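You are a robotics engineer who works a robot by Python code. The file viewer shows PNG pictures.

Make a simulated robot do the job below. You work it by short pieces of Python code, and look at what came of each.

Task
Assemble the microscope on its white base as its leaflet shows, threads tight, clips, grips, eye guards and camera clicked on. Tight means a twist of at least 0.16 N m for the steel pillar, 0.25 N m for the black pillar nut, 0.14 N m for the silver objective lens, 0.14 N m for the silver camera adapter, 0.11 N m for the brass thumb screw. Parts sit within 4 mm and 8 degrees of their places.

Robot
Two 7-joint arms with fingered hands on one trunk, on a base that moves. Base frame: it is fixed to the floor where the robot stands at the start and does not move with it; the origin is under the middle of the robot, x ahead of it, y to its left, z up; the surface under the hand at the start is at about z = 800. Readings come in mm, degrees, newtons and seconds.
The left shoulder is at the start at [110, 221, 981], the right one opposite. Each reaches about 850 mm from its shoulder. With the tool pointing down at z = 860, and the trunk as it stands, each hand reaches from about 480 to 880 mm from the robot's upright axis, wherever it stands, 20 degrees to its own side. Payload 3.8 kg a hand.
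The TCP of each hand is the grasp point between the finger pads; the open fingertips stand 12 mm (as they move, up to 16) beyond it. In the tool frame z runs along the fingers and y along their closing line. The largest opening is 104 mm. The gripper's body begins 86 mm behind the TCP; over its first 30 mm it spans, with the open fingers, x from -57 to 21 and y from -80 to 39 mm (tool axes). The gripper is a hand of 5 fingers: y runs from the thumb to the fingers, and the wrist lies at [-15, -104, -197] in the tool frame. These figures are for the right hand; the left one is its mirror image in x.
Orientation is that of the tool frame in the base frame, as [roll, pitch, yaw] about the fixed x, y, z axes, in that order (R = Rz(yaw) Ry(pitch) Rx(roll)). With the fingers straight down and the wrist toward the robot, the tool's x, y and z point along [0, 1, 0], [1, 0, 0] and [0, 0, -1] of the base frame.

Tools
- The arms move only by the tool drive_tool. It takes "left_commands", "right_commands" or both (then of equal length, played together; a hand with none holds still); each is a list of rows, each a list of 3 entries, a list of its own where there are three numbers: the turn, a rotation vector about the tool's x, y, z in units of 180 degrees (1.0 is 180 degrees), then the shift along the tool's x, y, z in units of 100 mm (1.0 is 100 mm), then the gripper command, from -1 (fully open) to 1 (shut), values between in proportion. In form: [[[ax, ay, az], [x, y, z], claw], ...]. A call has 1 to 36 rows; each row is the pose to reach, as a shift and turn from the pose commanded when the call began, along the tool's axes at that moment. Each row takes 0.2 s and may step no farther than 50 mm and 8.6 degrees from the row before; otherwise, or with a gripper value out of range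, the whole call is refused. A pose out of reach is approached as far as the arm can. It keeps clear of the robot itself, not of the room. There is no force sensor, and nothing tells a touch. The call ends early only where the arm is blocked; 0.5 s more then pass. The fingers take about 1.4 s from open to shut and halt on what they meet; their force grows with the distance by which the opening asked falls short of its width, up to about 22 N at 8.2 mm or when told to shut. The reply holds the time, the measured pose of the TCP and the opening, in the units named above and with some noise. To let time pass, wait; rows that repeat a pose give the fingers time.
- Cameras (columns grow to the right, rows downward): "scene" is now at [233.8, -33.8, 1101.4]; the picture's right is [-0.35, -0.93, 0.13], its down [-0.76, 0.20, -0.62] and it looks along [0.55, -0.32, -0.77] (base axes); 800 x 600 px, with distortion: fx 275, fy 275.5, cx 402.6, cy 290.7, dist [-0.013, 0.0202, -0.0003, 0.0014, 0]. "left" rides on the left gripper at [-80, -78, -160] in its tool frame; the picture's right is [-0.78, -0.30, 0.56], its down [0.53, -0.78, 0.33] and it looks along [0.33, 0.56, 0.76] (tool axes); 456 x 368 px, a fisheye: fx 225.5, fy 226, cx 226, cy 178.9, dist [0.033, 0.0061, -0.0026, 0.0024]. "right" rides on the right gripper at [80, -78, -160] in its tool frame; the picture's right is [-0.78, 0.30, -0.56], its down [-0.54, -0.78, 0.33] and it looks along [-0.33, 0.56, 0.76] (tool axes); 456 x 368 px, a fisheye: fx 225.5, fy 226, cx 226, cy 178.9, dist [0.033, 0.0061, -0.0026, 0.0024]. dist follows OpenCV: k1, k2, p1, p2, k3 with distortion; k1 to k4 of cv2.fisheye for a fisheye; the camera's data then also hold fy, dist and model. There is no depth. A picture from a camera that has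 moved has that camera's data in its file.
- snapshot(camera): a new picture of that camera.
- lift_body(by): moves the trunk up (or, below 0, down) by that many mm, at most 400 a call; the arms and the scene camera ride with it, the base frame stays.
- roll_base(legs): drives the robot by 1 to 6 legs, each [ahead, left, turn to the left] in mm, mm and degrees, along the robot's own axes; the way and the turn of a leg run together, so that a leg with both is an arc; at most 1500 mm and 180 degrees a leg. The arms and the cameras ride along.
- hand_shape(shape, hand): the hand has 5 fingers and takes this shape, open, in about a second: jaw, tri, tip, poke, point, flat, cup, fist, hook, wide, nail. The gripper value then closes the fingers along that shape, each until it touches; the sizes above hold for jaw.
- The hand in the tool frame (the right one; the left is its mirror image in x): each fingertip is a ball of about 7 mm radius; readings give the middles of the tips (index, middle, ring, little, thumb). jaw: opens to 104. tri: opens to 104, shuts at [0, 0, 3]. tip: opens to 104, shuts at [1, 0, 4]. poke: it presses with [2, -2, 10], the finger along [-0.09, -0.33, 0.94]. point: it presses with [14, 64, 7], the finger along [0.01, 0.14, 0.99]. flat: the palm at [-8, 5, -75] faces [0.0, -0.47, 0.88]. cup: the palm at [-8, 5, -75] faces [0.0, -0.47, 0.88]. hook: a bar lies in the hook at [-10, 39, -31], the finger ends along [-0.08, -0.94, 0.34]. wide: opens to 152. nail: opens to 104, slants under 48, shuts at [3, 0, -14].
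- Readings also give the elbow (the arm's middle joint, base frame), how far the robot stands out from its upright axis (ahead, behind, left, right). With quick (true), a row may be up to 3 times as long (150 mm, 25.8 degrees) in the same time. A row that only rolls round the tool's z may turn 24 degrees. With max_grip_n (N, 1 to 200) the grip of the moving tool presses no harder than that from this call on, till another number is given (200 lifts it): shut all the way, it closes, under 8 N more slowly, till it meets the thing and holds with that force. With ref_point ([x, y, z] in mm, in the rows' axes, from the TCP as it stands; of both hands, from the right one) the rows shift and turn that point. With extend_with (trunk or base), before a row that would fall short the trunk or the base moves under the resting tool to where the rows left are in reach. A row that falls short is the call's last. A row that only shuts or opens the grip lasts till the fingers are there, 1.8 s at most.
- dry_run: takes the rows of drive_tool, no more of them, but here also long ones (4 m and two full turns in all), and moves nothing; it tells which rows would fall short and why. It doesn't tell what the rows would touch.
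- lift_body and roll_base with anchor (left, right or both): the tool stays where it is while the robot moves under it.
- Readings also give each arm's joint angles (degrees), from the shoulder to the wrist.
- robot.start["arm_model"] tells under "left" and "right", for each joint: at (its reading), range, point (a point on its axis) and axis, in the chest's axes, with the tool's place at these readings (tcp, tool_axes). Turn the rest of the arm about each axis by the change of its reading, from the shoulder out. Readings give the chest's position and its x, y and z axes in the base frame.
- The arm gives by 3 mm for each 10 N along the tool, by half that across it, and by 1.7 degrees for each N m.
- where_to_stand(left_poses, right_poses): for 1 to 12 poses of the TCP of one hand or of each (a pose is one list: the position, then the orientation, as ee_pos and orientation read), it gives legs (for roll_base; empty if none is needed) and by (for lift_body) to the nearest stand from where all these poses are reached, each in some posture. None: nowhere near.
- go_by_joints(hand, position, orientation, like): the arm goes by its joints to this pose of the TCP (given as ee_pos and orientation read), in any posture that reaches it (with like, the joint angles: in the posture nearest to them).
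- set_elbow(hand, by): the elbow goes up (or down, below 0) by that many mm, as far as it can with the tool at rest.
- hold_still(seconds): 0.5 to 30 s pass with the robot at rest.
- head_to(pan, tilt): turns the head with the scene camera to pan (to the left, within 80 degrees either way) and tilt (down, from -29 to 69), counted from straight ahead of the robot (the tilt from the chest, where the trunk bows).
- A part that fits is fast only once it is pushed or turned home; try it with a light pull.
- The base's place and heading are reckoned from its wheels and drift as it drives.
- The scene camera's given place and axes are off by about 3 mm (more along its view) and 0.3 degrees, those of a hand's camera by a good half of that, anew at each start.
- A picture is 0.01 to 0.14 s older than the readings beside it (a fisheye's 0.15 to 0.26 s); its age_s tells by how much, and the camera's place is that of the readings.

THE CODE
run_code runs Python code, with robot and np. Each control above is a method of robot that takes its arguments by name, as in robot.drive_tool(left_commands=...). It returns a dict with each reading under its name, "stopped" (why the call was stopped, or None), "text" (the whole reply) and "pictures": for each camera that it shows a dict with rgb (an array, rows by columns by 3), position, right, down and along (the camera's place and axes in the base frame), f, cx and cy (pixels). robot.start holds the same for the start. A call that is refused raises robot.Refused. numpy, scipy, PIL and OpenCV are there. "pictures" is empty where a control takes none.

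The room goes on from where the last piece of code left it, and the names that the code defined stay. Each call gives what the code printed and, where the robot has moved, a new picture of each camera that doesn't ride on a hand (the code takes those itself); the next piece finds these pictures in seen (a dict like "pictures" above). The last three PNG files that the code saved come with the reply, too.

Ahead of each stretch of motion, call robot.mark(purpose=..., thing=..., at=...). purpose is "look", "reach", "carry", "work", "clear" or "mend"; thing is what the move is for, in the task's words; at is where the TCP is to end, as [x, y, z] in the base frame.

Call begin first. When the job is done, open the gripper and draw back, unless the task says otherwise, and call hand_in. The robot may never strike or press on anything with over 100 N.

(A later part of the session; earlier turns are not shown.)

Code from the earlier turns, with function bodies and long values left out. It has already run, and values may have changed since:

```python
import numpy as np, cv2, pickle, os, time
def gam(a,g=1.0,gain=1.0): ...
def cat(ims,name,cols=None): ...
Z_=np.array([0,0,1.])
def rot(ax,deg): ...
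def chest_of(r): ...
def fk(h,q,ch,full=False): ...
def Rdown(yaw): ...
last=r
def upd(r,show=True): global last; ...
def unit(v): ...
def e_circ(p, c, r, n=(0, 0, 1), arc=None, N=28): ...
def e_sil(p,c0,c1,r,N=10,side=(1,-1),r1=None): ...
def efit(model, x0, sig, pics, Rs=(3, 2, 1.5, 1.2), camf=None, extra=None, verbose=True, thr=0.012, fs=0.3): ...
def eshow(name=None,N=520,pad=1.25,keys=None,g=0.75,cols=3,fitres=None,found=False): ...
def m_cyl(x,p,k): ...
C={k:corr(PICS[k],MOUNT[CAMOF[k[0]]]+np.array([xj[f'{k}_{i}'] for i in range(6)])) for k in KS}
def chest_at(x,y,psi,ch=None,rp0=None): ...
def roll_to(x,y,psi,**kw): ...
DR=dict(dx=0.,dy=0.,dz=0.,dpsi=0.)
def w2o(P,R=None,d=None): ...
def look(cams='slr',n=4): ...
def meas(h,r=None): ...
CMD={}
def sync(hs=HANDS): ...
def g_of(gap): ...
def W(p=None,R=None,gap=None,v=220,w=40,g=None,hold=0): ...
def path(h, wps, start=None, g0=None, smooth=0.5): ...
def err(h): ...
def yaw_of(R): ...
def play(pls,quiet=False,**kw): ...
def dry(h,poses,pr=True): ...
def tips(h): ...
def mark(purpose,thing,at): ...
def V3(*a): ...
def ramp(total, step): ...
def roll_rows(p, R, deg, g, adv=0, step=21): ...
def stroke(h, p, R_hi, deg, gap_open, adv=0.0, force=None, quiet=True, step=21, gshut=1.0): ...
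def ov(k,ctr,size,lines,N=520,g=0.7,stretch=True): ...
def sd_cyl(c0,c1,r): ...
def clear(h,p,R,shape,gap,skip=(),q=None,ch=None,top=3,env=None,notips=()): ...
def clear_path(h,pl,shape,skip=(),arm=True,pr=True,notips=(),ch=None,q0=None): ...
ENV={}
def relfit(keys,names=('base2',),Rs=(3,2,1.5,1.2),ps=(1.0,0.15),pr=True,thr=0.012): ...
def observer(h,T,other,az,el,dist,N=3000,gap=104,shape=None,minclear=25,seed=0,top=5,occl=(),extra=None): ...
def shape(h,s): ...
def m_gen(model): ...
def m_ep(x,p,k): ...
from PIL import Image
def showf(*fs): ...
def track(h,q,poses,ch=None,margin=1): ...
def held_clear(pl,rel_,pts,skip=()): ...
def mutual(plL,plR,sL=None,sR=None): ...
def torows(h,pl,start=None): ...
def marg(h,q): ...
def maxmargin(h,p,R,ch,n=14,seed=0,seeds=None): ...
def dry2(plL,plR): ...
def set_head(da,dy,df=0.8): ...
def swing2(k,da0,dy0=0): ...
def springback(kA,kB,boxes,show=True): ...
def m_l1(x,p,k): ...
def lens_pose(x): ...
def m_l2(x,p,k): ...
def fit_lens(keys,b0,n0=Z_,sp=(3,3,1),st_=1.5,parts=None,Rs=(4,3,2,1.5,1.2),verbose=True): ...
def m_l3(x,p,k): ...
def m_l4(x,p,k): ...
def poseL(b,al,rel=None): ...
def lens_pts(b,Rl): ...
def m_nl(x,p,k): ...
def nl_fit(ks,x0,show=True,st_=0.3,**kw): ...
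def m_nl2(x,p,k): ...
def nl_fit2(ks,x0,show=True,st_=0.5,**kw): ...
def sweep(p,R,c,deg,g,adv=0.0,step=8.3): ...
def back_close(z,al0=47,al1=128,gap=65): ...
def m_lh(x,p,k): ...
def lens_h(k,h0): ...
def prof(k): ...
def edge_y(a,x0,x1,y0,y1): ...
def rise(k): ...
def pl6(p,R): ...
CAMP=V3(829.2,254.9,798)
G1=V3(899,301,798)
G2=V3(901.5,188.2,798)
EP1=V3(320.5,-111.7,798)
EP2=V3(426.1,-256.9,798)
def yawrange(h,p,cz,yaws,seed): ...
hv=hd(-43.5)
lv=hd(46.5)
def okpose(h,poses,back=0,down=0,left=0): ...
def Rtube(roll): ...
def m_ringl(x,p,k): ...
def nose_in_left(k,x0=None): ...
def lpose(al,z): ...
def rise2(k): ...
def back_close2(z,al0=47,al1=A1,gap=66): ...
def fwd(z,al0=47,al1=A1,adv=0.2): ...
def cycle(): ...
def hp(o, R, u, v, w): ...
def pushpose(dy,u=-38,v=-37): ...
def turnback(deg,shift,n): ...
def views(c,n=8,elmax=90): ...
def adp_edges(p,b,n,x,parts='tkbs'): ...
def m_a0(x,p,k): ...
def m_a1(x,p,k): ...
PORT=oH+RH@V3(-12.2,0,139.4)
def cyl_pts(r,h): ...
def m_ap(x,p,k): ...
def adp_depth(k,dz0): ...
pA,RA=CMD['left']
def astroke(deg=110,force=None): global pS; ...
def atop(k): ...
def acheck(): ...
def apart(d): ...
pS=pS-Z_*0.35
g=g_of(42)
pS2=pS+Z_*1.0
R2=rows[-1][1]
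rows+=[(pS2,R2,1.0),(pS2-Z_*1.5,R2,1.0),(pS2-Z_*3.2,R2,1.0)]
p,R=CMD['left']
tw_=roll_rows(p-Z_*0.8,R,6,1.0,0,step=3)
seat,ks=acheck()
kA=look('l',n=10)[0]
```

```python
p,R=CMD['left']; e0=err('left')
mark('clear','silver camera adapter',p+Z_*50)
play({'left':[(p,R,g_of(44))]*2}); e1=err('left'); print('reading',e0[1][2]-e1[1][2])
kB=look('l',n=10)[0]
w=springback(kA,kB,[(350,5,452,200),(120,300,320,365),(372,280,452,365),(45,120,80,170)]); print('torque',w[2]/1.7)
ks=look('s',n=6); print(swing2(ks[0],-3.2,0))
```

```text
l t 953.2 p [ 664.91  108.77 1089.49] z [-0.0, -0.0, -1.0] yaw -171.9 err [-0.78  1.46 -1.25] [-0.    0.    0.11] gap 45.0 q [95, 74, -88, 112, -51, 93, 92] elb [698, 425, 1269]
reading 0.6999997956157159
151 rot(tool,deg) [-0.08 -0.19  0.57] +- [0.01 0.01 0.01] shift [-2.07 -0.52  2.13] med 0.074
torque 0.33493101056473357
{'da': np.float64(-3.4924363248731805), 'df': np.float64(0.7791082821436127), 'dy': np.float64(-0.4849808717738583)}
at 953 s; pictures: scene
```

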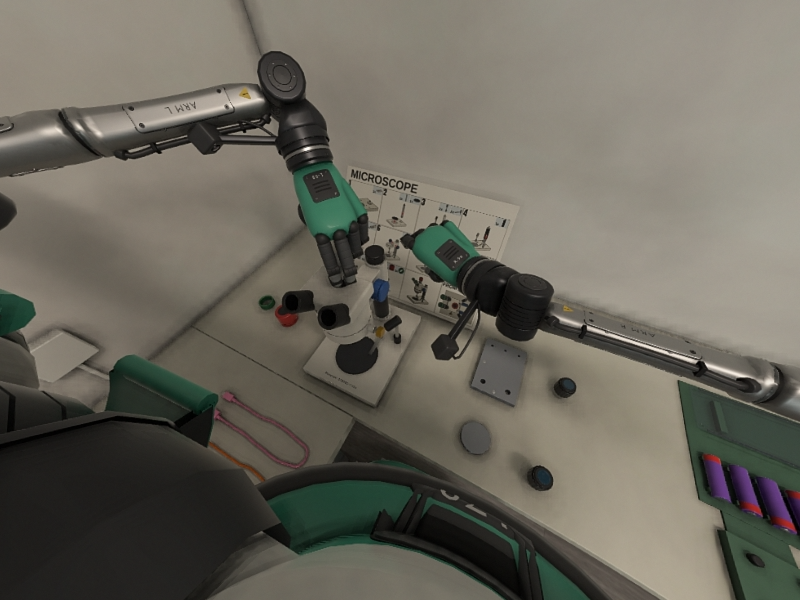

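```python
ims=[]
for c,h,n in ((G1,8,4),(G2,8,4),(CAMP,20,4)):
    kk=views(c+Z_*h,n+3)
    ims+=[ov(k,c+Z_*h,75,[],N=280,g=0.7) for k in kk]
cat(ims,'/tmp/a.png',7)
kk=views(EP1+Z_*25,4)+[None]; k2=views(EP2+Z_*25,4)
cat([ov(k,EP1+Z_*25,80,[],N=400,g=0.6) for k in kk[:4]]+[ov(k,EP2+Z_*25,80,[],N=400,g=0.6) for k in k2],'/tmp/b.png',4)
```

```text
[('l39', 18, 320), ('l77', 24, 441), ('r25', 24, 445), ('l297', 24, 454), ('r90', 27, 445), ('l69', 29, 448), ('r86', 30, 454)]
[('l39', 17, 330), ('l327', 52, 228), ('l323', 35, 327), ('l79', 29, 374), ('l99', 70, 171), ('r100', 35, 374), ('r90', 31, 390)]
[('l39', 20, 248), ('l99', 44, 214), ('l77', 28, 363), ('r25', 28, 365), ('r100', 39, 324), ('l297', 27, 379), ('r90', 31, 367)]
[('r286', 51, 195), ('r112', 34, 326), ('r33', 27, 353), ('r81', 33, 347)]
[('r61', 31, 217), ('r286', 44, 218), ('r28', 33, 259), ('r27', 38, 271)]
at 953 s; pictures: a.png, b.png
```

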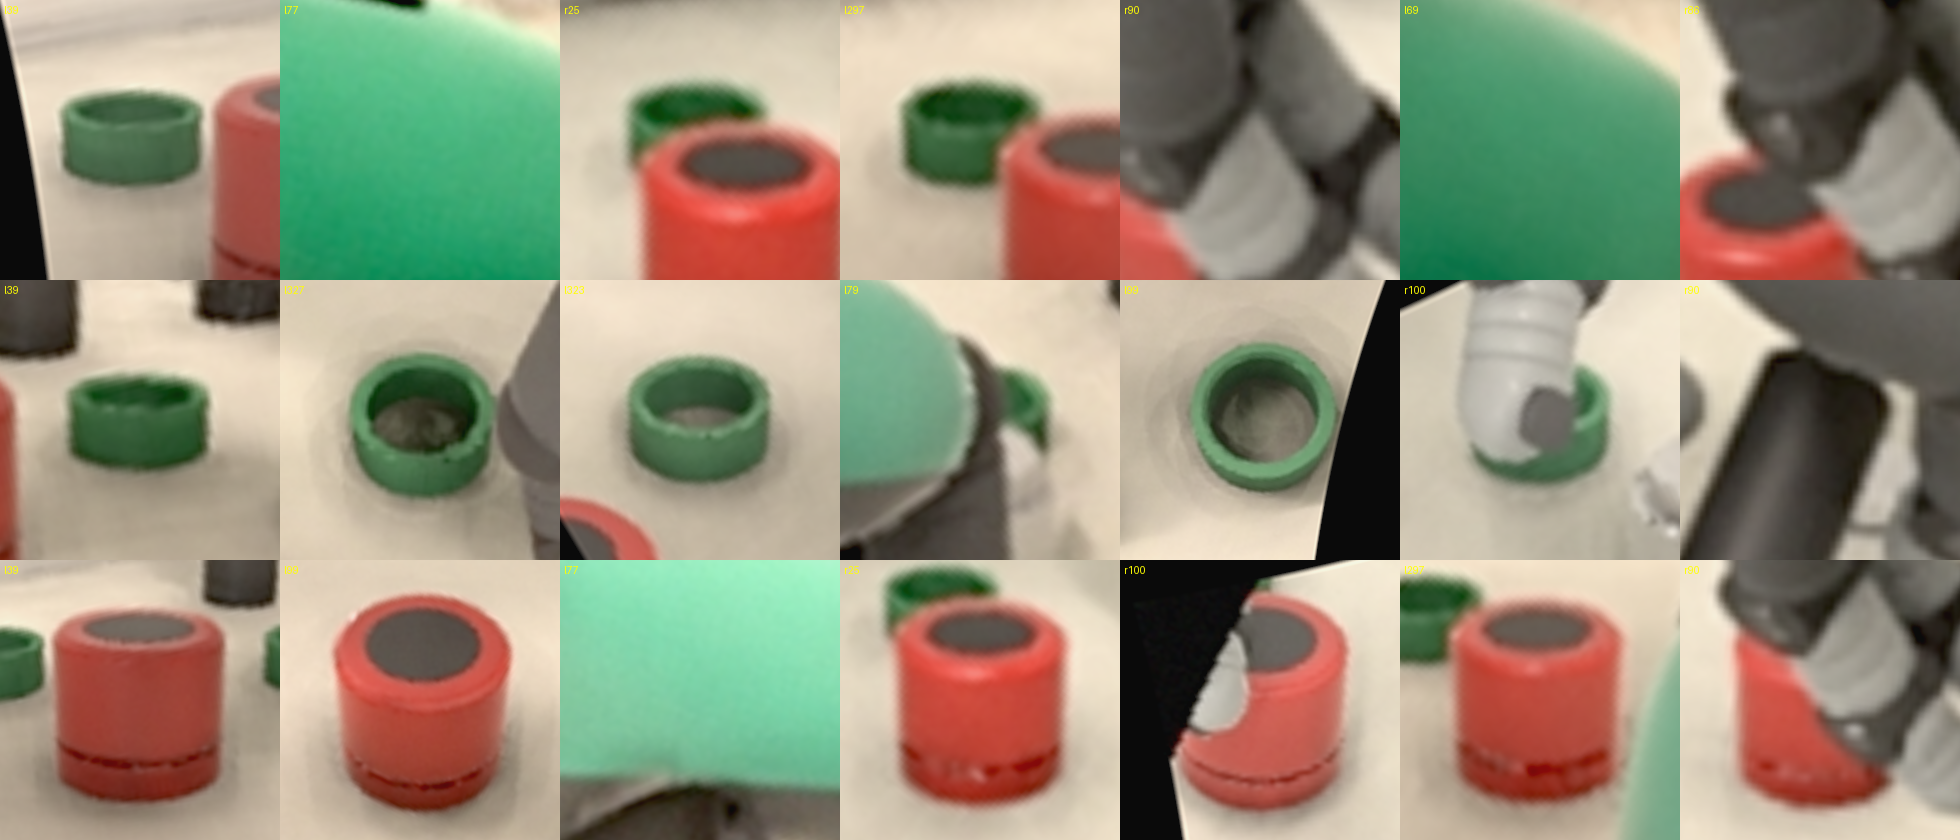

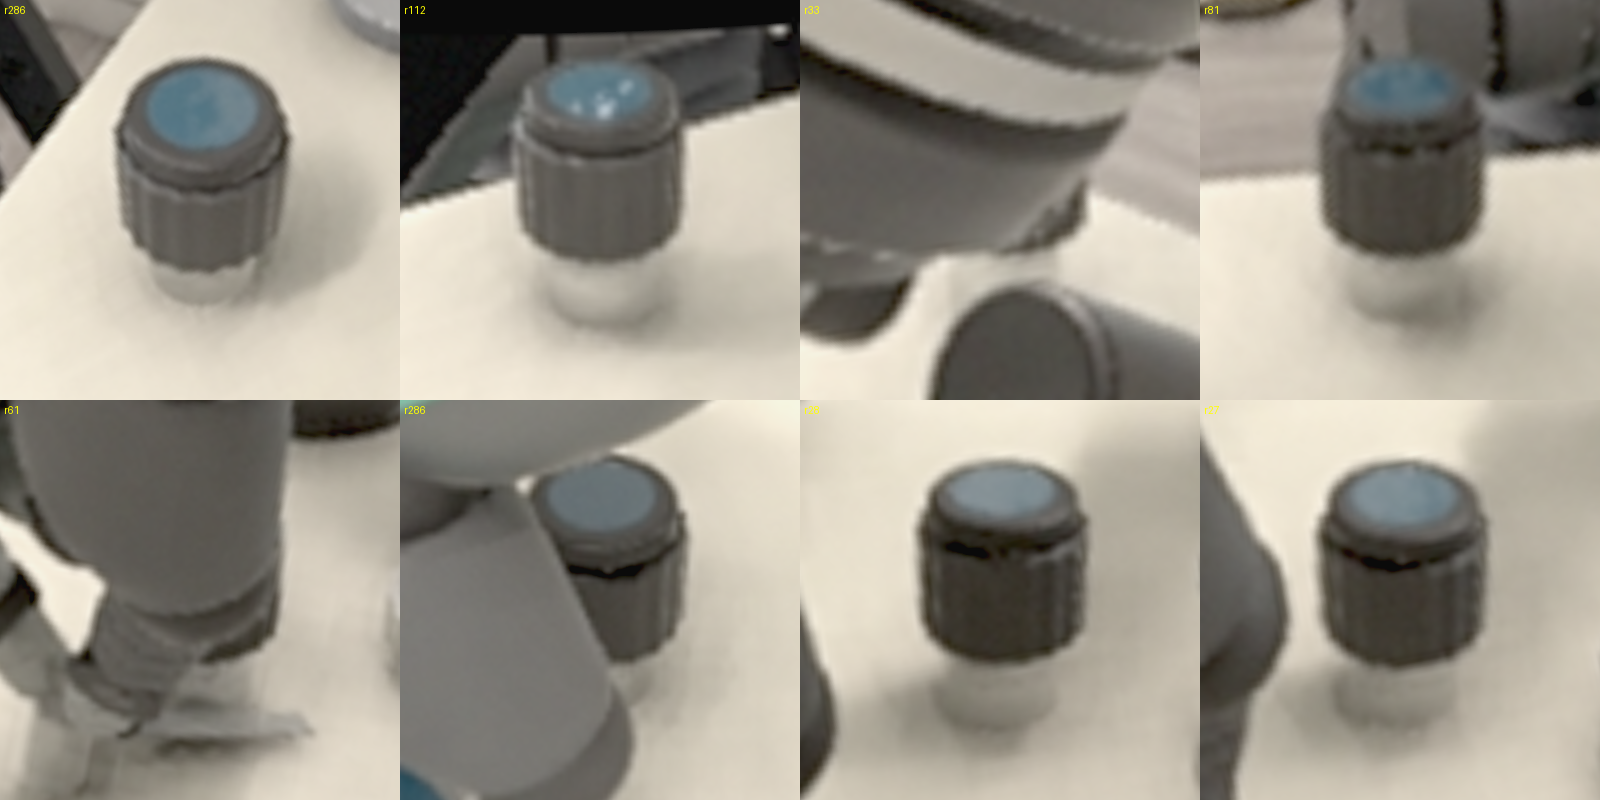

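```python
import time
for f in [W,path,play,dry,dry2,roll_to,okpose,Rtube,Rdown,upd,sync,shape,mark,w2o]:
    try:
        print('-----',f.__name__); showf(f)
    except Exception as e: print(f,e)
print(last['text'])
print(DR)
```

```text
----- W
W (p=None, R=None, gap=None, v=220, w=40, g=None, hold=0) :: if_not_none(p)>22; >72; @22; @72; if_none(g)>82; >112; @82; if_not_none(gap)>92; >112; @92; @112; return R(p=g,R=None,g=g_of(gap),v=v,w=w,hold=hold) 

----- path
path (h, wps, start=None, g0=None, smooth=0.5) :: if_true(start)>36; start; @36; p=CMD[h]#0; R=#1; if_not_none(g0)>66; >68; @66; @68; g=g0; T=[0]; Ps=[p]; Rs=[R]; Gs=[g]; @92; w=next(wps); if_not_none(w['p'])>116; >124; @116; @124; p2=w['p']; if_not_none(w['R'])>140; >148; @140; @148; R2=w['R']; if_not_none(w['g'])>164; >172; @164; @172; g2=w['g']; dt=max((np.linalg.norm((p2-p))/w['v']),(np.degrees(np.linalg.norm(rvec((R2@R.T))))/w['w']),(abs((g2-g))*0.7),0.001); T.append((T[-1]+dt)); Ps.append(p2); Rs.append(R2); Gs.append(g2); if_false(w['hold'])>776; T.append((T[-1]+w['hold'])); Ps.append(p2); Rs.append(R2); Gs.append(g2); @776; g=g2; R=R2; p=p2; >92; @790; g; T=np.array(T); Ps=np.array(Ps); sl=Slerp(T,Rot.from_matrix(np.array(Rs))); tot=(T[-1]+smooth); n=max(1,int(np.ceil(((tot/0.2)-1e-06)))); out=[]; @1120; i=next(range(1,(n+1))); tt=np.clip((((i*tot)/n)-np.linspace(0,smooth,9)),0,T[-1]); @1300; k=next(range(3)); app np.interp(tt,T,Ps[(:,k)]).mean(); >1300; @1396; range(3); pp=np.array([]); out.append((pp,sl(tt).mean().as_matrix(),float(np.interp(tt,T,Gs).mean()))); >1120; @1612; range(1,(n+1)); out[-1]=(p,R,g); return out; p; k=wps 

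----- play
play (pls, quiet=False, **kw) :: n={@10; v=next(.0); YIELD_VALUE; len(v); >10; @46; .0; return None; CALL_INTRINSIC_1}(pls.values()()); @110; h=next(pls.items())#0; v=#1; MAP_ADD; >110; @172; (v+([v[-1]]*(n-len(v)))); pls=h; h=pls.items(); v={}; nch=int(np.ceil((n/36))); cuts=np.linspace(0,n,(nch+1)).round().astype(int); @400; i0=next(zip(cuts[:-1],cuts[1:]))#0; i1=#1; @454; h=next(pls.items())#0; v=#1; MAP_ADD; >454; @502; torows(h,v[i0:i1]); args=(h+'_commands'); h=pls.items(); v={}; r=upd(robot.drive_tool(*(),{}+args+kw)); @610; h=next(pls.items())#0; v=#1; CMD[h]=v[(i1-1)][:2]; GRIP[h]=v[(i1-1)][2]; >610; @692; pls.items(); if_true(r['stopped'])>720; >400; @720; @724; h=next(pls); st(h); >724; @756; pls; sync(list(pls)); h; return False; @804; v; if_true(quiet)>862; @826; h=next(pls); st(h); >826; @858; pls; @862; return True; h; v=max; h=v; zip(cuts[:-1],cuts[1:]) 

----- dry
dry (h, poses, pr=True) :: @16; q=next(poses); app (np.array(q[0],float),q[1],GRIP[h]); >16; @110; poses; pl=[]; if_false(len(pl)>36)>320; @294; i=next(np.linspace(0,(len(pl)-1),36).round().astype(int)); app pl[i]; >294; @312; np.linspace(0,(len(pl)-1),36).round().astype(int); pl=[]; @320; t=robot.dry_run(*(),{}+{(h+'_commands'),torows(h,pl)})['text']; t={@10; l=next(.0); if_true('fingertips' not in l)>32; >10; @32; YIELD_VALUE; l; >10; @44; .0; return None; CALL_INTRINSIC_1}(t.split('\n')()); if_false(pr)>516; print(h,'dry:',t); @516; return t; '\n'.join 

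----- dry2
dry2 (plL, plR) :: n=max(len(plL),len(plR)); a=(plL+([plL[-1]]*(n-len(plL)))); b=(plR+([plR[-1]]*(n-len(plR)))); idx=np.linspace(0,(n-1),min(n,36)).round().astype(int); @348; i=next(idx); app a[i]; >348; @366; idx; @408; i=next(idx); app b[i]; >408; @426; idx; t=robot.dry_run(left_commands=torows('left',[]),right_commands=torows('right',[]))['text']; 'dry2:'('\n'.join,{@10; l=next(.0); if_true('fingertips' not in l)>32; >10; @32; YIELD_VALUE; l; >10; @44; .0; return None; CALL_INTRINSIC_1}(t.split('\n')())); return None; print 

----- roll_to
roll_to (x, y, psi, **kw) :: x0=last['robot x, y, heading']#0; y0=#1; p0=#2; d=(rot(Z_,-p0)@np.array([(x-x0),(y-y0),0])); dp=(psi-p0); t=np.radians(dp); if_false(abs(t)>1e-06)>494; V=(np.array([[np.sin(t),-(1-np.cos(t))],[(1-np.cos(t)),np.sin(t)]])/t); u=np.linalg.solve(V,d[:2]); >504; @494; u=d[:2]; @504; return upd(robot.roll_base(*(),{'legs',[[float(u[0]),float(u[1]),float(dp)]]}+kw)) 

----- okpose
okpose (h, poses, back=0, down=0, left=0) :: @18; p=next(poses)#0; R=#1; app pl6((((p+(hv*back))-(lv*left))+(Z_*down)),R); >18; @116; poses; ps=[]; t=robot.where_to_stand(*(),{}+{(h+'_poses'),ps})['text']; if_false('legs: []' in t)>242; 'legs: []' in t; if_true('by: 0' in t)>242; 'by: 0' in t; @242; return ('by: -0' in t,t) 

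----- Rtube
Rtube (roll) :: return (rot(-tdir,roll)@Ryz(Z_,-tdir)) 

----- Rdown
Rdown (yaw) :: return (rot([]+(0, 0, 1),yaw)@np.array([[]+(0, 1, 0),[]+(1, 0, 0),[]+(0, 0, -1.0)])) 

----- upd
upd (r, show=True) :: if_false('right_ee_pos' in r)>146; last=r; @92; k=next(r.items())#0; v=#1; if_true(k not in ('pictures', 'text'))>118; >92; @118; MAP_ADD; >92; @126; v; v={}; k=r.items(); k(k); @146; if_false(show)>372; if_false(r.get('stopped'))>234; print('STOPPED',r['stopped']); @234; if_true(r['text'].startswith('t: '))>330; >332; @330; @332; t0=''; if_false(t0)>372; print('TXT',t0); @372; return r; v; v=r['text'].split('\nt: ')[0]; k=LOG.append 

----- sync
sync (hs=('left', 'right')) :: @6; h=next(hs); CMD[h]=meas(h); >6; @52; hs; return None 

----- shape
shape (h, s) :: upd(robot.hand_shape(shape=s,hand=h)); SHAPE[h]=s; GRIP[h]=-1.0; return None 

----- mark
mark (purpose, thing, at) :: @66; v=next(w2o(at)); app float(v); >66; @98; w2o(at); robot.mark(purpose=purpose,thing=thing,at=[]); return None 

----- w2o
w2o (P, R=None, d=None) :: if_true(d)>30; d; @30; d=DR; Q=rot(Z_,d['dpsi']); P2=((((np.asarray(P,float)-DC)-np.array([d['dx'],d['dy'],d['dz']]))@Q)+DC); if_not_none(R)>234; return P2; @234; return (P2,(Q.T@R)) 

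t: 953.2
left_ee_pos: [666.0, 108.6, 1091.1]
left_orientation: [180.0, 0.0, -82.2]
left_finger_gap: 45.0
left_shape: tri
left_fingertips: [[-7.8, 29.3, 4.0], [9.1, 29.0, 3.5], [24.5, -6.6, -55.6], [35.7, -7.6, -62.6], [0.2, -31.1, 2.4]]
left_joint angles: [94.9, 74.2, -88.5, 112.5, -50.7, 93.0, 91.8]
left_elbow: [698.4, 425.2, 1269.4]
right_ee_pos: [685.2, -40.5, 1041.3]
right_orientation: [139.1, 19.9, 106.2]
right_finger_gap: 45.4
right_shape: tip
right_fingertips: [[0.1, 30.2, 3.6], [-8.6, -4.4, -46.8], [-25.5, -6.8, -55.5], [-36.1, -8.0, -62.7], [-0.7, -30.8, 2.5]]
right_joint angles: [68.8, 31.1, -91.4, 113.9, -7.7, -29.1, 57.3]
right_elbow: [213.7, -277.8, 1157.6]
left joints allow a turn about the tool's z of: [170.0, -80.0]
trunk travel left (down, up): [-334.0, 122.0]
robot x, y, heading: [264.5, 156.6, -43.5]
stands out: [471.0, 389.0, 561.0, 400.0]
chest position: [249.3, 169.8, 1264.1]
chest axes: [[0.7255, -0.687, -0.0402], [0.6876, 0.7261, -0.0001], [0.0293, -0.0276, 0.9992]]
head pan, tilt: [22.0, 48.0]
{'dx': -0.5136107097651361, 'dy': -0.17520940524075124, 'dz': -1.6082976419929722, 'dpsi': 0.30513945171318607}
at 953 s; pictures: none, as the robot has not moved
```

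```python
for f in [look,relfit,clear,clear_path,held_clear,mutual,observer,m_ep,m_gen,efit,eshow,ov,meas,torows,swing2,set_head]:
    try:
        print('-----',f.__name__); showf(f)
    except Exception as e: print(f,e)
look('slr',2)
print(C.keys())
```

```text
if_false(M[k][2]>0.any())>1606; >1608; @1606; @1608; MAP_ADD; >1300; @1616; (len(o[k]),round(float(np.median(np.abs(o[k][M[k][2]>0]))),2),None); {}(o,int(M[k][2]>0.sum())); @1634; STORE_ATTR; return x; (model,x,pics,camf,M); '  '; k=print; print; k=efit 

----- eshow
eshow (name=None, N=520, pad=1.25, keys=None, g=0.75, cols=3, fitres=None, found=False) :: if_true(fitres)>50; fitres; @50; model=efit.last#0; x=#1; pics=#2; camf=#3; M=#4; ims=[]; if_true(keys)>84; keys; @84; @86; k=next(pics); c=camf(x,k); E=model(x,c,k); @170; e=next(E); app e[0]; >170; @190; E; P=np.vstack([]); d=(P-c['position']); d=(d/=np.linalg.norm(d,axis=1,keepdims=True)); ctr=((P.max(0)+P.min(0))/2); a=unit((ctr-c['position'])); fov=max(((2*np.degrees(np.arccos((d@a).min())))*pad),6); @580; e=next(E); app e[0]; >580; @600; E; q=vcam(c,ctr,fov,N,g=g,lines=[]); ImageDraw.Draw(q['im']).text((5, 5),k,fill=(255, 255, 0)); ims.append(q['im']); >86; @738; pics; if_false(name)>818; cat(ims,name,min(cols,len(ims))); @818; return ims 

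----- ov
ov (k, ctr, size, lines, N=520, g=0.7, stretch=True) :: q=vcam(C[k],ctr,np.degrees((size/np.linalg.norm((C[k]['position']-ctr)))),N); a=q['rgb']; if_false(stretch)>332; lo=np.percentile(a,[0.3,99.7])#0; hi=#1; a=(((np.clip(((a-lo)/((hi-lo)+1e-06)),0,1)**g)*235)+10); >354; @332; a=gam(a,g); @354; im=Image.fromarray(a.astype(np.uint8)); dr=ImageDraw.Draw(im); cols=[]+((255, 0, 0), (0, 255, 0), (0, 255, 255), (255, 0, 255), (255, 255, 0), (255, 128, 0)); @526; i=next(enumerate(lines))#0; L=#1; @608; X=next(proj(q,np.asarray(L,float)))#0; Y=#1; dr.rectangle([(X-0.5),(Y-0.5),(X+0.5),(Y+0.5)],fill=cols[(i%6)]); >608; @698; proj(q,np.asarray(L,float)); >526; @706; enumerate(lines); dr.text((4, 4),k,fill=(255, 255, 0)); q['im']=im; ov.q[k]=q; return im 

----- meas
meas (h, r=None) :: if_true(r)>30; r; @30; r=last; return o2w(np.array(r[(h+'_ee_pos')],float),rpy2R(r[(h+'_orientation')])) 

----- torows
torows (h, pl, start=None) :: if_true(start)>36; start; @36; p0=CMD[h]#0; R0=#1; rows=[]; prev=np.zeros(3); @92; p=next(pl)#0; R=#1; g=#2; rv=rvec((R0.T@R)); n=np.linalg.norm(rv); if_false(n>1e-06)>424; alt=(rv*(1-((2*np.pi)/n))); if_false(np.linalg.norm((alt-prev))<np.linalg.norm((rv-prev)))>424; rv=alt; @424; prev=rv; rows.append([(rv/np.pi).tolist(),((R0.T@(p-p0))/100).tolist(),float(np.clip(g,-1,1))]); >92; @658; pl; return rows 

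----- swing2
swing2 (k, da0, dy0=0) :: relfit([k],names=('base2', 'holder', 'ep2', 'cam'),pr=False); x=None; x=dict(da=da0,df=1,dy=dy0); @74; it=next(range(2)); x=efit(m_sw,x,dict(da=3,df=3,dy=3),{k,C[k]},verbose=False); >74; @154; range(2); return x 

----- set_head
set_head (da, dy, df=0.8) :: o=head_state(da,dy,df)#0; Rr=#1; ENV['head']=sd_head(o,Rr); return (o,Rr) 

dict_keys(['s0', 's1', 's2', 'l0', 'l1', 'r0', 'r1', 's3', 'l3', 'r3', 's4', 'l4', 'r4', 's5', 'l5', 'r5', 's6', 'l6', 'r6', 's7', 'l7', 'r7', 's8', 'l8', 'r8', 's9', 'l9', 'r9', 's10', 'l10', 'r10', 's11', 'l11', 'r11', 's12', 'l12', 'r12', 'l13', 'l14', 'l15', 'l16', 'l17', 'l18', 'l19', 's20', 'l20', 'r20', 's21', 'l21', 'r21', 's22', 'r22', 's23', 'r23', 's24', 'l24', 'r24', 's25', 'l25', 'r25', 's26', 'l26', 'r26', 's27', 'r27', 'r28', 'r29', 's30', 'r30', 'l31', 'r31', 'r32', 'r33', 'r34', 's35', 'l35', 'r35', 's36', 'l36', 'r36', 's37', 'l37', 'r37', 's38', 'l38', 'r38', 's39', 'l39', 'r39', 's40', 'l40', 'r40', 'r41', 'r42', 'r43', 'r44', 'r45', 'r46', 'r47', 'r48', 'r49', 'r50', 'r51', 'r52', 'r53', 'r54', 's55', 'l55', 'r55', 's56', 'l56', 'r56', 's57', 'r57', 's58', 'r58', 's59', 'r59', 's60', 's61', 'r61', 's62', 'r62', 's63', 'r63', 'r64', 's65', 'l65', 'r65', 's66', 'l66', 'r66', 's67', 'l67', 'r67', 'r68', 's69', 'l69', 'r69', 's70', 'l70', 'r70', 's71', 'l71', 'r71', 'l72', 'l73', 'l74', 'l75', 'r76', 'l77', 'r78', 'l79', 'r80', 's81', 'l81', 'r81', 's82', 'l82', 'r82', 'r83', 's84', 'r84', 's85', 'r85', 's86', 'r86', 's87', 'r87', 's88', 'r88', 's89', 'r89', 's90', 'r90', 'r91', 'r92', 's93', 's94', 'r94', 'r95', 's96', 'l96', 'r96', 'l97', 'r97', 'l98', 'r98', 'l99', 'r99', 'l100', 'r100', 's101', 'l101', 'r101', 'l102', 's103', 'l103', 'r103', 's104', 'l104', 'r104', 's105', 'l105', 'r105',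 's106', 'r106', 's107', 'r107', 'r108', 's109', 'l109', 'r109', 'l110', 's111', 'l111', 'r111', 's112', 'l112', 'r112', 's113', 'l113', 'r113', 's114', 'r114', 's115', 'r115', 's116', 'r116', 's117', 'r117', 's118', 'r118', 'l119', 's120', 'l120', 'r120', 's121', 'l121', 's122', 'l122', 's123', 'l123', 's124', 'l124', 's125', 'l125', 's126', 'l126', 's127', 'l127', 's128', 'l128', 's129', 'l129', 's130', 'l130', 's131', 'l131', 's132', 'l132', 's133', 'r133', 's134', 'r134', 's135', 'r135', 's136', 'r136', 's137', 'r137', 's138', 'r138', 's139', 'r139', 's140', 'r140', 's141', 'l141', 'r141', 's142', 'l142', 'r142', 's143', 'l143', 'r143', 's144', 'l144', 'r144', 'tmp', 's145', 'l145', 'r145', 's146', 'l146', 'r146', 's147', 'l147', 'r147', 's148', 'l148', 'r148', 's149', 'l149', 'r149', 's150', 'l150', 'r150', 's151', 'l151', 'r151', 's152', 'l152', 'r152', 's153', 'l153', 'r153', 's154', 'l154', 'r154', 's155', 'l155', 'r155', 's156', 's157', 'r157', 's158', 'r158', 's159', 'r159', 's160', 'l160', 'r160', 's161', 'r161', 's162', 'r162', 's163', 'r163', 's164', 'r164', 's165', 'r165', 's166', 'r166', 's167', 'r167', 's168', 'r168', 's169', 'r169', 's170', 'r170', 's171', 'r171', 's172', 'r172', 'r173', 's174', 'l174', 'r174', 's175', 'l175', 'r175', 's176', 'l176', 'r176', 's177', 'l177', 'r177', 's178', 'l178', 'r178', 's179', 'l179', 'r179', 's180', 'l180', 'r180', 's181', 'l181', 'r181', 'r182', 'l183', 'r184', 'l184', 's185', 'l185', 'r185', 's186', 'l186', 'r186', 'l187', 'r187', 'l188', 'r188', 's189', 'l190', 'r190', 's191', 'l191', 'r191', 's192', 'r192', 's193', 'l193', 'r193', 's194', 'l194', 'r194', 's195', 'l195', 'r195', 's196', 'l196', 'r196', 's197', 'l197', 'r197', 's198', 'l198', 'r198', 's199', 'l199', 'r199', 's200', 'l200', 'r200', 's201', 'l201', 'r201',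 's202', 'l202', 'r202', 's203', 'l203', 'r203', 's204', 'l204', 'r204', 's205', 'l205', 'r205', 's206', 'l206', 'r206', 's207', 'l207', 's208', 'l208', 's209', 'l209', 's210', 'l210', 's211', 'l211', 's212', 'l212', 'r213', 'r214', 's215', 'r215', 's216', 'r216', 'l217', 's218', 'r218', 's219', 'r219', 's220', 'r220', 's221', 's222', 'r222', 's223', 'r223', 's224', 'r224', 's225', 'r225', 's226', 'r226', 's227', 'r227', 's228', 'r228', 's229', 'r229', 's230', 'r230', 's231', 'r231', 's232', 'r232', 's233', 'r233', 's234', 'r234', 's235', 'r235', 's236', 'r236', 's237', 'l237', 'r237', 's238', 'l238', 'r238', 'l239', 'l240', 'l241', 's242', 'l243', 's244', 'l245', 'l246', 'l247', 's248', 'l248', 'r248', 'r249', 'r250', 'r251', 'r252', 'r253', 'r254', 'r255', 'l256', 'r256', 's256', 'r257', 'r258', 'r259', 'r260', 'r261', 'l262', 'r263', 'l264', 'l265', 'r266', 'l267', 'r268', 'l269', 'r270', 'r271', 's272', 'r273', 'l274', 'r275', 's276', 'l277', 'r277', 's277', 'l278', 'r278', 'l279', 'r280', 'l281', 'r282', 'r283', 's284', 'l285', 'r285', 's285', 'l286', 'r286', 'l287', 'r287', 's287', 'l288', 'r288', 's288', 'l289', 'r289', 'l290', 'r290', 's290', 'l291', 'r291', 's291', 'l292', 'r292', 'l293', 'r293', 'l294', 'r294', 'l295', 'r295', 'l296', 'r296', 's296', 'l297', 'r297', 'r298', 'r299', 'r300', 'r301', 'l302', 'r302', 's302', 'l303', 'r303', 'l304', 'r305', 'l306', 'r307', 'l308', 'r309', 'l310', 'r311', 'l312', 'r313', 'l314', 'r315', 'l316', 'r317', 'l318', 'r318', 's318', 'l319', 'r319', 's319', 'r320', 's320', 'l321', 'l322', 'r322', 's322', 'l323', 'r323', 's323', 'l324', 's324', 'l325', 's325', 'l326', 'r326', 's326', 'l327', 'l328', 'r328', 's328', 'l329', 'r329', 's329', 'l330', 'r330', 'r331', 'r332', 'r333', 's333', 'r334', 's334', 'r335', 's335', 'r336',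 's336', 'r337', 's337', 'r338', 's338', 'r339', 's339', 'r340', 's340', 'r341', 's341', 'r342', 's342', 'r343', 's343', 'r344', 's344', 'r345', 's345', 'r346', 's346', 'l347', 'l348', 's349', 's350', 'l350', 'r350'])
at 953 s; pictures: none, as the robot has not moved
```

```python
for f in [look,clear,clear_path,held_clear,mutual]:
    print('-----',f.__name__); showf(f)
from PIL import Image, ImageDraw
ims=[Image.fromarray(C['s350']['rgb'].astype(np.uint8)),Image.fromarray(C['l350']['rgb'].astype(np.uint8)),Image.fromarray(C['r350']['rgb'].astype(np.uint8))]
W_=Image.new('RGB',(800+456,736))
W_.paste(ims[0],(0,0));W_.paste(ims[1],(800,0));W_.paste(ims[2],(800,368))
W_.save('now.png')
```

```text
----- look
look (cams='slr', n=4) :: CNT[0]=(CNT[0]+=1); ks=[]; @44; c=next(cams); FORMAT_SIMPLE; FORMAT_SIMPLE; BUILD_STRING; k=CNT[0]; p=snap(CAMOF[c],k,n=n); p['dr']=dict(DR); @198; q=next(last.items())#0; v=#1; if_true(q not in ('pictures', 'text'))>224; >198; @224; MAP_ADD; >198; @232; v; v={}; q=last.items(); p['read']=q; C[k]=wcam(k); ks.append(k); >44; @324; q; return ks; c; q=cams 

----- clear
clear (h, p, R, shape, gap, skip=(), q=None, ch=None, top=3, env=None, notips=()) :: S=hand_spheres(h,shape,gap)#0; N=#1; P=((S[(:,:3)]@R.T)+p); r=S[(:,3)]; if_none(q)>506; if_true(ch)>164; ch; @164; t=fk(h,q,chest_of(last),True)#0; Rt=#1; J=#2; AX=#3; if_not_none(ch)>214; >216; @214; @216; A=np.array(chain([J[1],J[3],J[4],J[5]],[]+(55, 62, 38, 30),5)); P=np.vstack([P,A[(:,:3)]]); r=np.r_[(r,A[(:,3)])]; N=np.r_[(N,(['arm']*len(A)))]; @506; o=[]; if_true(env)>538; env; @538; @568; nm=next(ENV.items())#0; f=#1; if_false(nm in skip)>596; >568; @596; d=(f(P)-r); if_false(nm in notips)>736; d=np.where(np.char.startswith(N,'tip'),1000.0,d); @736; i=d.argmin(); o.append((round(float(d[i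]),1),nm,str(N[i]))); >568; @880; ENV.items(); return sorted(o)[:top] 

----- clear_path
clear_path (h, pl, shape, skip=(), arm=True, pr=True, notips=(), ch=None, q0=None) :: if_not_none(q0)>62; >64; @62; @64; q=last[(h+'_joint angles')](q0,float); worst={}; emax=0; @114; i=next(enumerate(pl))#0; p=#1#0; R=#1; g=#2; if_false(arm)>288; if_not_none(ch)>188; >192; @188; @192; if_true(ch)>240; ch; @240; app chest_of(last); app q; CALL_INTRINSIC_1; q=[h](*w2o(p,R)+(p,R),{'margin',0})#0; e=#1; emax=max(emax,e); @288; if_false(arm)>354; >356; @354; @356; @368; d=next(h(p,R,shape,max(0,(52*(1-g))),skip,q,None,ch=ch,top=6,notips=notips))#0; nm=#1; part=#2; if_true(nm not in worst)>422; if_true(d<worst[nm][0])>422; >368; @422; worst[nm]=(d,nm,part,i); >368; @444; h(p,R,shape,max(0,(52*(1-g))),skip,q,None,ch=ch,top=6,notips=notips); >114; @452; clear; o=sorted(worst.values())[:5]; if_false(pr)>598; print(h,'clear',o,'ik',round(emax,1),'rows',len(pl)); @598; return o 

----- held_clear
held_clear (pl, rel_, pts, skip=()) :: worst={}; @28; i=next(enumerate(pl))#0; p=#1#0; R=#1; g=#2; P=pts((p+(R@rel_[0])),(R@rel_[1])); @130; nm=next(ENV.items())#0; f=#1; if_false(nm in skip)>154; >130; @154; d=float(f(P).min()); if_true(nm not in worst)>252; if_true(d<worst[nm][0])>252; >130; @252; worst[nm]=(round(d,1),nm,i); >130; @288; ENV.items(); >28; @296; enumerate(pl); print('held',sorted(worst.values())[:4]); return None 

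----- mutual
mutual (plL, plR, sL=None, sR=None) :: n=max(len(plL),len(plR)); ch=chest_of(last); @114; h=next(CMD); MAP_ADD; >114; @186; np.array(last[(h+'_joint angles')]); qs=h; h=CMD; w=(1000000000.0,); @220; i=next(range(n)); S={}; @248; h=next((('left',plL,sL),('right',plR,sR)))#0; pl=#1; s=#2; p=pl[min(i,(len(pl)-1))]#0; R=#1; g=#2; app ch; app qs[h]; CALL_INTRINSIC_1; qs[h]=ik(*[h]+w2o(p,R),{'margin',0})#0; e=#1; if_true(s)>436; s; @436; S[h]=wspheres(h,p,R,SHAPE[h],max(0,(52*(1-g))),q=qs[h]); >248; @490; (('left',plL,sL),('right',plR,sR)); d=((np.linalg.norm((S['left'][(:,None,:3)]-S['right'][(None,:,:3)]),axis=2)-S['left'][(:,3,None)])-S['right'][(None,:,3)]); if_true(d.min()<w[0])>718; >220; @718; w=(round(float(d.min()),1),i,np.unravel_index(d.argmin(),d.shape)); >220; @888; range(n); print('mutual',w); return None; h; h={}
at 953 s; pictures: now.png
```

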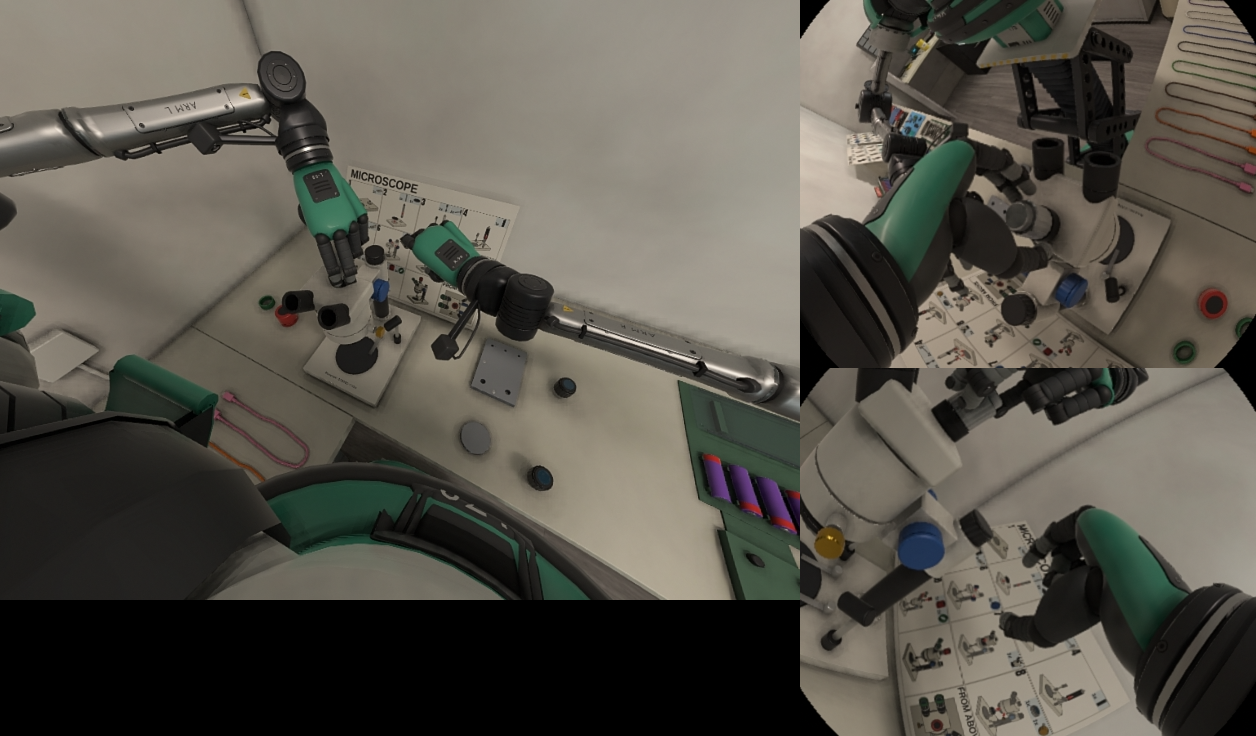

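```python
for f in [observer,m_ep,m_gen,m_cyl,e_circ,e_sil]:
    print('-----',f.__name__); showf(f)
```

```text
----- observer
observer (h, T, other, az, el, dist, N=3000, gap=104, shape=None, minclear=25, seed=0, top=5, occl=(), extra=None) :: rng=np.random.default_rng(seed); if_true(shape)>100; shape; @100; shape=SHAPE[h]; out=[]; env=dict(ENV,other=sd_spheres(other)); chn=chest_of(last); q0=np.array(last[(h+'_joint angles')]); p0=CMD[h]#0; R0=#1; T=np.array(T,float); @342; i=next(range(N)); a=np.radians(rng.uniform(*az)); e=np.radians(rng.uniform(*el)); d=rng.uniform(*dist); c=(T+(d*V3((np.cos(e)*np.cos(a)),(np.cos(e)*np.sin(a)),np.sin(e)))); if_false(los(c,T,other)<1)>794; >342; @794; if_false({@12; o=next(.0); YIELD_VALUE; ENV[o](np.linspace(c,T,40)[:-2]).min()<2; >12; @138; .0; return None; CALL_INTRINSIC_1}(occl()))>852; >342; @852; uv=V3(rng.uniform(40,416),rng.uniform(35,335)); pc=nomcam(h,np.zeros(3),np.eye(3)); if_false(np.hypot(*(uv-[226,179]))>205)>1104; >342; @1104; v=ray(pc,uv); R=((rot(unit((T-c)),rng.uniform(-60,60))@align((R0@v),(T-c)))@R0); p=(c-(R@P_CT[h])); if_false(los(c,T,wspheres(h,p,R,shape,gap,cam=False))<14)>1344; >342; @1344; cl=clear(h,p,R,shape,gap,env=env,top=1)[0]; if_false(cl[0]<minclear)>1402; >342; @1402; if_false(extra)>1742; >1744; @1742; @1744; ((((np.linalg.norm((p-p0))/150)+(np.degrees(np.linalg.norm(rvec((R@R0.T))))/40))+(d/100))+(np.degrees(e)/15))(((extra(p,R)+0),p,R,uv,np.degrees(a),np.degrees(e),d)); >342; @1854; out.append; out.sort(key={return o[0]}); res=[]; @1904; o=next(out[:150]); app chn; app q0; app 80; CALL_INTRINSIC_1; q=ik(*[h]+w2o(o[1],o[2]),{'margin',4})#0; e=#1; if_false(e>0.5)>2008; >1904; @2008; cl=clear(h,o[1],o[2],shape,gap,env=env,q=q,top=1)[0]; if_false(cl[0]<minclear)>2078; >1904; @2078; res.append(o); print((len(res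)-1),round(o[0],2),o[1].round(),'z',o[2][(:,2)].round(2),'y',o[2][(:,1)].round(2),'uv',o[3].round(),'az el d',np.round(o[4:]),cl); if_true(len(res)>=top)>2454; >1904; @2454; out[:150]; return res; @2460; any; return res 

----- m_ep
m_ep (x, p, k) :: n=axis(x); c=V3(x['x'],x['y'],x['z']); F={return (c+(n*h))}; E=[e_sil(p,F((x['hb']+2)),F((x['hk']-2)),x['rk'],N=7),e_circ(p,F(x['hb']),x['rk'],n,arc='near',N=20),e_circ(p,F(x['h']),x['rg'],n,N=18),e_circ(p,F((x['h']-1)),x['rt'],n,arc=(130, 230),N=16)]; if_false(x.get('barrel',1))>434; E.append(e_circ(p,F(0),x['rb'],n,arc='near',N=14)); @434; if_false(x.get(('bs'+k[0]),0))>594; E.append(e_sil(p,F(1.5),F(x[('bs'+k[0])]),x['rb'],N=6)); @594; return E 

----- m_gen
m_gen (model) :: m={o0=x['F']#0; R0=#1; R=(Rot.from_rotvec(np.radians([x['a'],x['b'],x['c']])).as_matrix()@R0); o=(o0+V3(x['dx'],x['dy'],x['dz'])); pl=dict(p,position=(R.T@(p['position']-o))); E=model(dict(x,x=0,y=0,z=0,yaw=0,tx=0,ty=0),pl,k); @320; P=next(E)#0; T=#1; app (((P@R.T)+o),(T@R.T)); >320; @396; E; return []}; return m 

----- m_cyl
m_cyl (x, p, k) :: n=axis(x); c=np.array([x['x'],x['y'],x['z']]); h=x['h']; r=x['r']; E=[e_circ(p,(c+(n*h)),r,n,arc='far'),e_circ(p,c,r,n,arc='near')]; ns=int(x.get('ns',4)); if_false(ns)>308; E.append(e_sil(p,(c+(n*2)),(c+(n*(h-2))),r,N=ns)); @308; return E 

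----- e_circ
e_circ (p, c, r, n=(0, 0, 1), arc=None, N=28) :: n=unit(n); c=np.asarray(c,float); v=(p['position']-c); a=(v-(n*(v@n))); d=np.linalg.norm(a); a=(a/d); b=np.cross(n,a); lim=np.degrees(np.arccos(min(0.95,(r/max(d,1e-06))))); if_not_none(arc)>398; t=np.linspace(0,360,N,endpoint=False); >626; @398; if_false(arc=='near')>478; t=np.linspace((-lim+8),(lim-8),(N//2)); >626; @478; if_false(arc=='far')>562; t=np.linspace((lim+8),((360-lim)-8),(N//2)); >626; @562; t=np.linspace(arc[0],arc[1],(N//2)); @626; t=np.radians(t)[(:,None)]; return ((c+(r*((np.cos(t)*a)+(np.sin(t)*b)))),((-np.sin(t)*a)+(np.cos(t)*b))) 

----- e_sil
e_sil (p, c0, c1, r, N=10, side=(1, -1), r1=None) :: c0=np.asarray(c0,float); c1=np.asarray(c1,float); n=unit((c1-c0)); v=(p['position']-c0); a=(v-(n*(v@n))); d=np.linalg.norm(a); a=(a/=d); b=np.cross(n,a); if_not_none(r1)>286; >288; @286; @288; cs=min(0.98,(r/d)); sn=np.sqrt((1-(cs*cs))); @414; s=next(side); app np.linspace((c0+(r*((cs*a)+((s*sn)*b)))),(c1+(r1*((cs*a)+((s*sn)*b)))),N); >414; @530; side; P=np.vstack([]); return (P,np.tile(n,(len(P),1))); r 

at 953 s; pictures: none, as the robot has not moved
```

```python
oH,RH=set_head(-3.5,-0.5,0.8)
PORT=oH+RH@V3(-12.2,0,139.4)
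MA=oH+RH@V3(63.65,32,139.6); MB=oH+RH@V3(63.65,-32,139.6); tdir=unit(RH@V3(1,0,1))
print(PORT,MA,MB,tdir,hv,lv)
ENV['adp']=sd_cyl(PORT,PORT+Z_*34,16)
ch=chest_of(last)
t,Rt,J,AX=fk('left',np.array(last['left_joint angles']),ch,True); print(np.round(J))
t0=time.time()
for back in (120,160,200):
  for down in (-50,0,60):
    r={}
    r['R']=[ro for ro in (-120,-90,-60,-45,-30,-15) if okpose('right',[(MA+tdir*70,Rtube(ro)),(MA+tdir*14,Rtube(ro)),(MB+tdir*70,Rtube(ro)),(MB+tdir*14,Rtube(ro))],back,down)[0]]
    r['L']=[ro for ro in (45,90,120,150,180,210) if okpose('left',[(MA+tdir*80,Rtube(ro)),(MA+tdir*30,Rtube(ro)),(MB+tdir*80,Rtube(ro)),(MB+tdir*30,Rtube(ro))],back,down)[0]]
    print(back,down,r,round(time.time()-t0))
```

```text
[ 664.55  106.22 1072.53] [ 588.74  138.33 1072.73] [ 634.65  182.92 1072.73] [-0.49  0.51  0.71] [ 0.73 -0.69  0.  ] [0.69 0.73 0.  ]
[[ 383.  253. 1263.]
 [ 430.  303. 1263.]
 [ 505.  348. 1264.]
 [ 696.  427. 1268.]
 [ 740.  328. 1276.]
 [ 772.  107. 1289.]
 [ 739.  103. 1245.]]
120 -50 {'R': [-90], 'L': []} 10
120 0 {'R': [-120, -90], 'L': []} 22
120 60 {'R': [-120, -90], 'L': [150, 180]} 32
160 -50 {'R': [-45, -30], 'L': [120, 150, 180, 210]} 43
160 0 {'R': [-120, -90, -60, -45, -30], 'L': [120, 150, 180, 210]} 52
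160 60 {'R': [], 'L': [120, 150, 180, 210]} 64
200 -50 {'R': [], 'L': [90, 120, 150, 180, 210]} 75
200 0 {'R': [], 'L': [90, 120, 150, 180, 210]} 87
200 60 {'R': [], 'L': [90, 120, 150, 180, 210]} 98
at 953 s; pictures: scene
```

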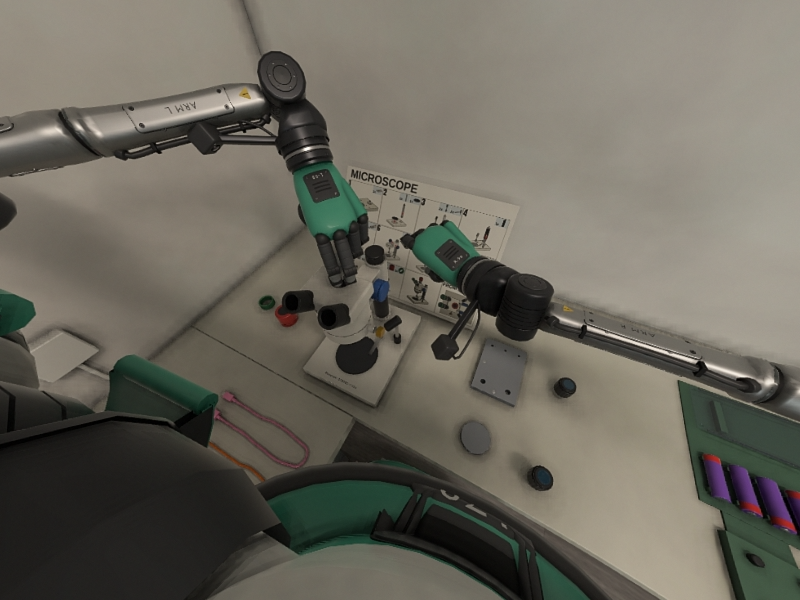

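```python
showf(chest_at); showf(maxmargin); showf(track); showf(marg)
x0,y0,p0=last['robot x, y, heading']
for back in (150,165):
    chb=chest_at(x0-hv[0]*back,y0-hv[1]*back,p0)
    for ro in (-120,-90,-75,-60,-45,-30):
        out=[]
        for M in (MA,MB):
            for s in (70,14):
                try:
                    r=maxmargin('right',*w2o(M+tdir*s,Rtube(ro)),chb,n=6)
                    out.append(r)
                except Exception as e: out.append(str(e))
        print(back,ro,[ (np.round(o[0]),np.round(o[1]).astype(int).tolist()) if o is not None and not isinstance(o,str) and o[1] is not None else o for o in out])
```

```text
chest_at (x, y, psi, ch=None, rp0=None) :: if_true(ch)>48; ch; @48; ch=chest_of(last); if_not_none(rp0)>110; >112; @110; @112; Q=rot(Z_,(psi-rp0[2])); return (((Q@(ch[0]-np.r_[(rp0[:2],0)]))+np.array([x,y,0])),(Q@ch[1])) 

maxmargin (h, p, R, ch, n=14, seed=0, seeds=None) :: rng=np.random.default_rng(seed); out=[]; if_none(seeds)>98; >288; @98; @164; i=next(range(n)); app rng.uniform((RNG[h][(:,0)]+20),(RNG[h][(:,1)]-20)); >164; @276; range(n); @288; S=(list(SEEDS[h])+[]); @294; s=next(S); app ch; app s; CALL_INTRINSIC_1; q=ik(*[h]+w2o(p,R),dict('it', 'margin')['60', '1'])#0; e=#1; if_false(e>0.5)>380; >294; @380; m=marg(h,q); if_false(m<45)>542; @416; app ch; app q; CALL_INTRINSIC_1; q2=ik(*[h]+w2o(p,R),dict('it', 'margin')['40', '(m+3)'])#0; e=#1; if_false(e>0.5)>498; >542; @498; q=q2; m=marg(h,q); if_false(m<45)>542; >416; @542; out.append((round(m),q.round().astype(int).tolist())); >294; @696; S; out.sort(reverse=True); res=[]; @738; m=next(out)#0; q=#1; if_true({@12; m2=next(.0)#0; q2=#1; YIELD_VALUE; np.abs((np.array(q)-np.array(q2))).max()>60; >12; @188; .0; return None; CALL_INTRINSIC_1}(res()))>806; >738; @806; res.append((m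,q)); >738; @848; all; return res[:3]; list(seeds); i=out 

track (h, q, poses, ch=None, margin=1) :: if_true(ch)>48; ch; @48; ch=chest_of(last); emax=0; @68; x=next(poses); app x[:2]; >68; @86; poses; @96; p=next([])#0; R=#1; app ch; app q; CALL_INTRINSIC_1; q=ik(*[h]+w2o(p,R),dict('it', 'margin')['40', 'margin'])#0; e=#1; emax=max(emax,e); >96; @194; []; return (q,emax) 

marg (h, q) :: return float(np.minimum((q-RNG[h][(:,0)]),(RNG[h][(:,1)]-q)).min()) 

Traceback (most recent call last):
  File "code542", line 13, in <module>
    print(back,ro,[ (np.round(o[0]),np.round(o[1]).astype(int).tolist()) if o is not None and not isinstance(o,str) and o[1] is not None else o for o in out])
                     ~~~~~~~~^^^^^^
ValueError: setting an array element with a sequence. The requested array has an inhomogeneous shape after 1 dimensions. The detected shape was (2,) + inhomogeneous part.
at 953 s; pictures: none, as the robot has not moved
```

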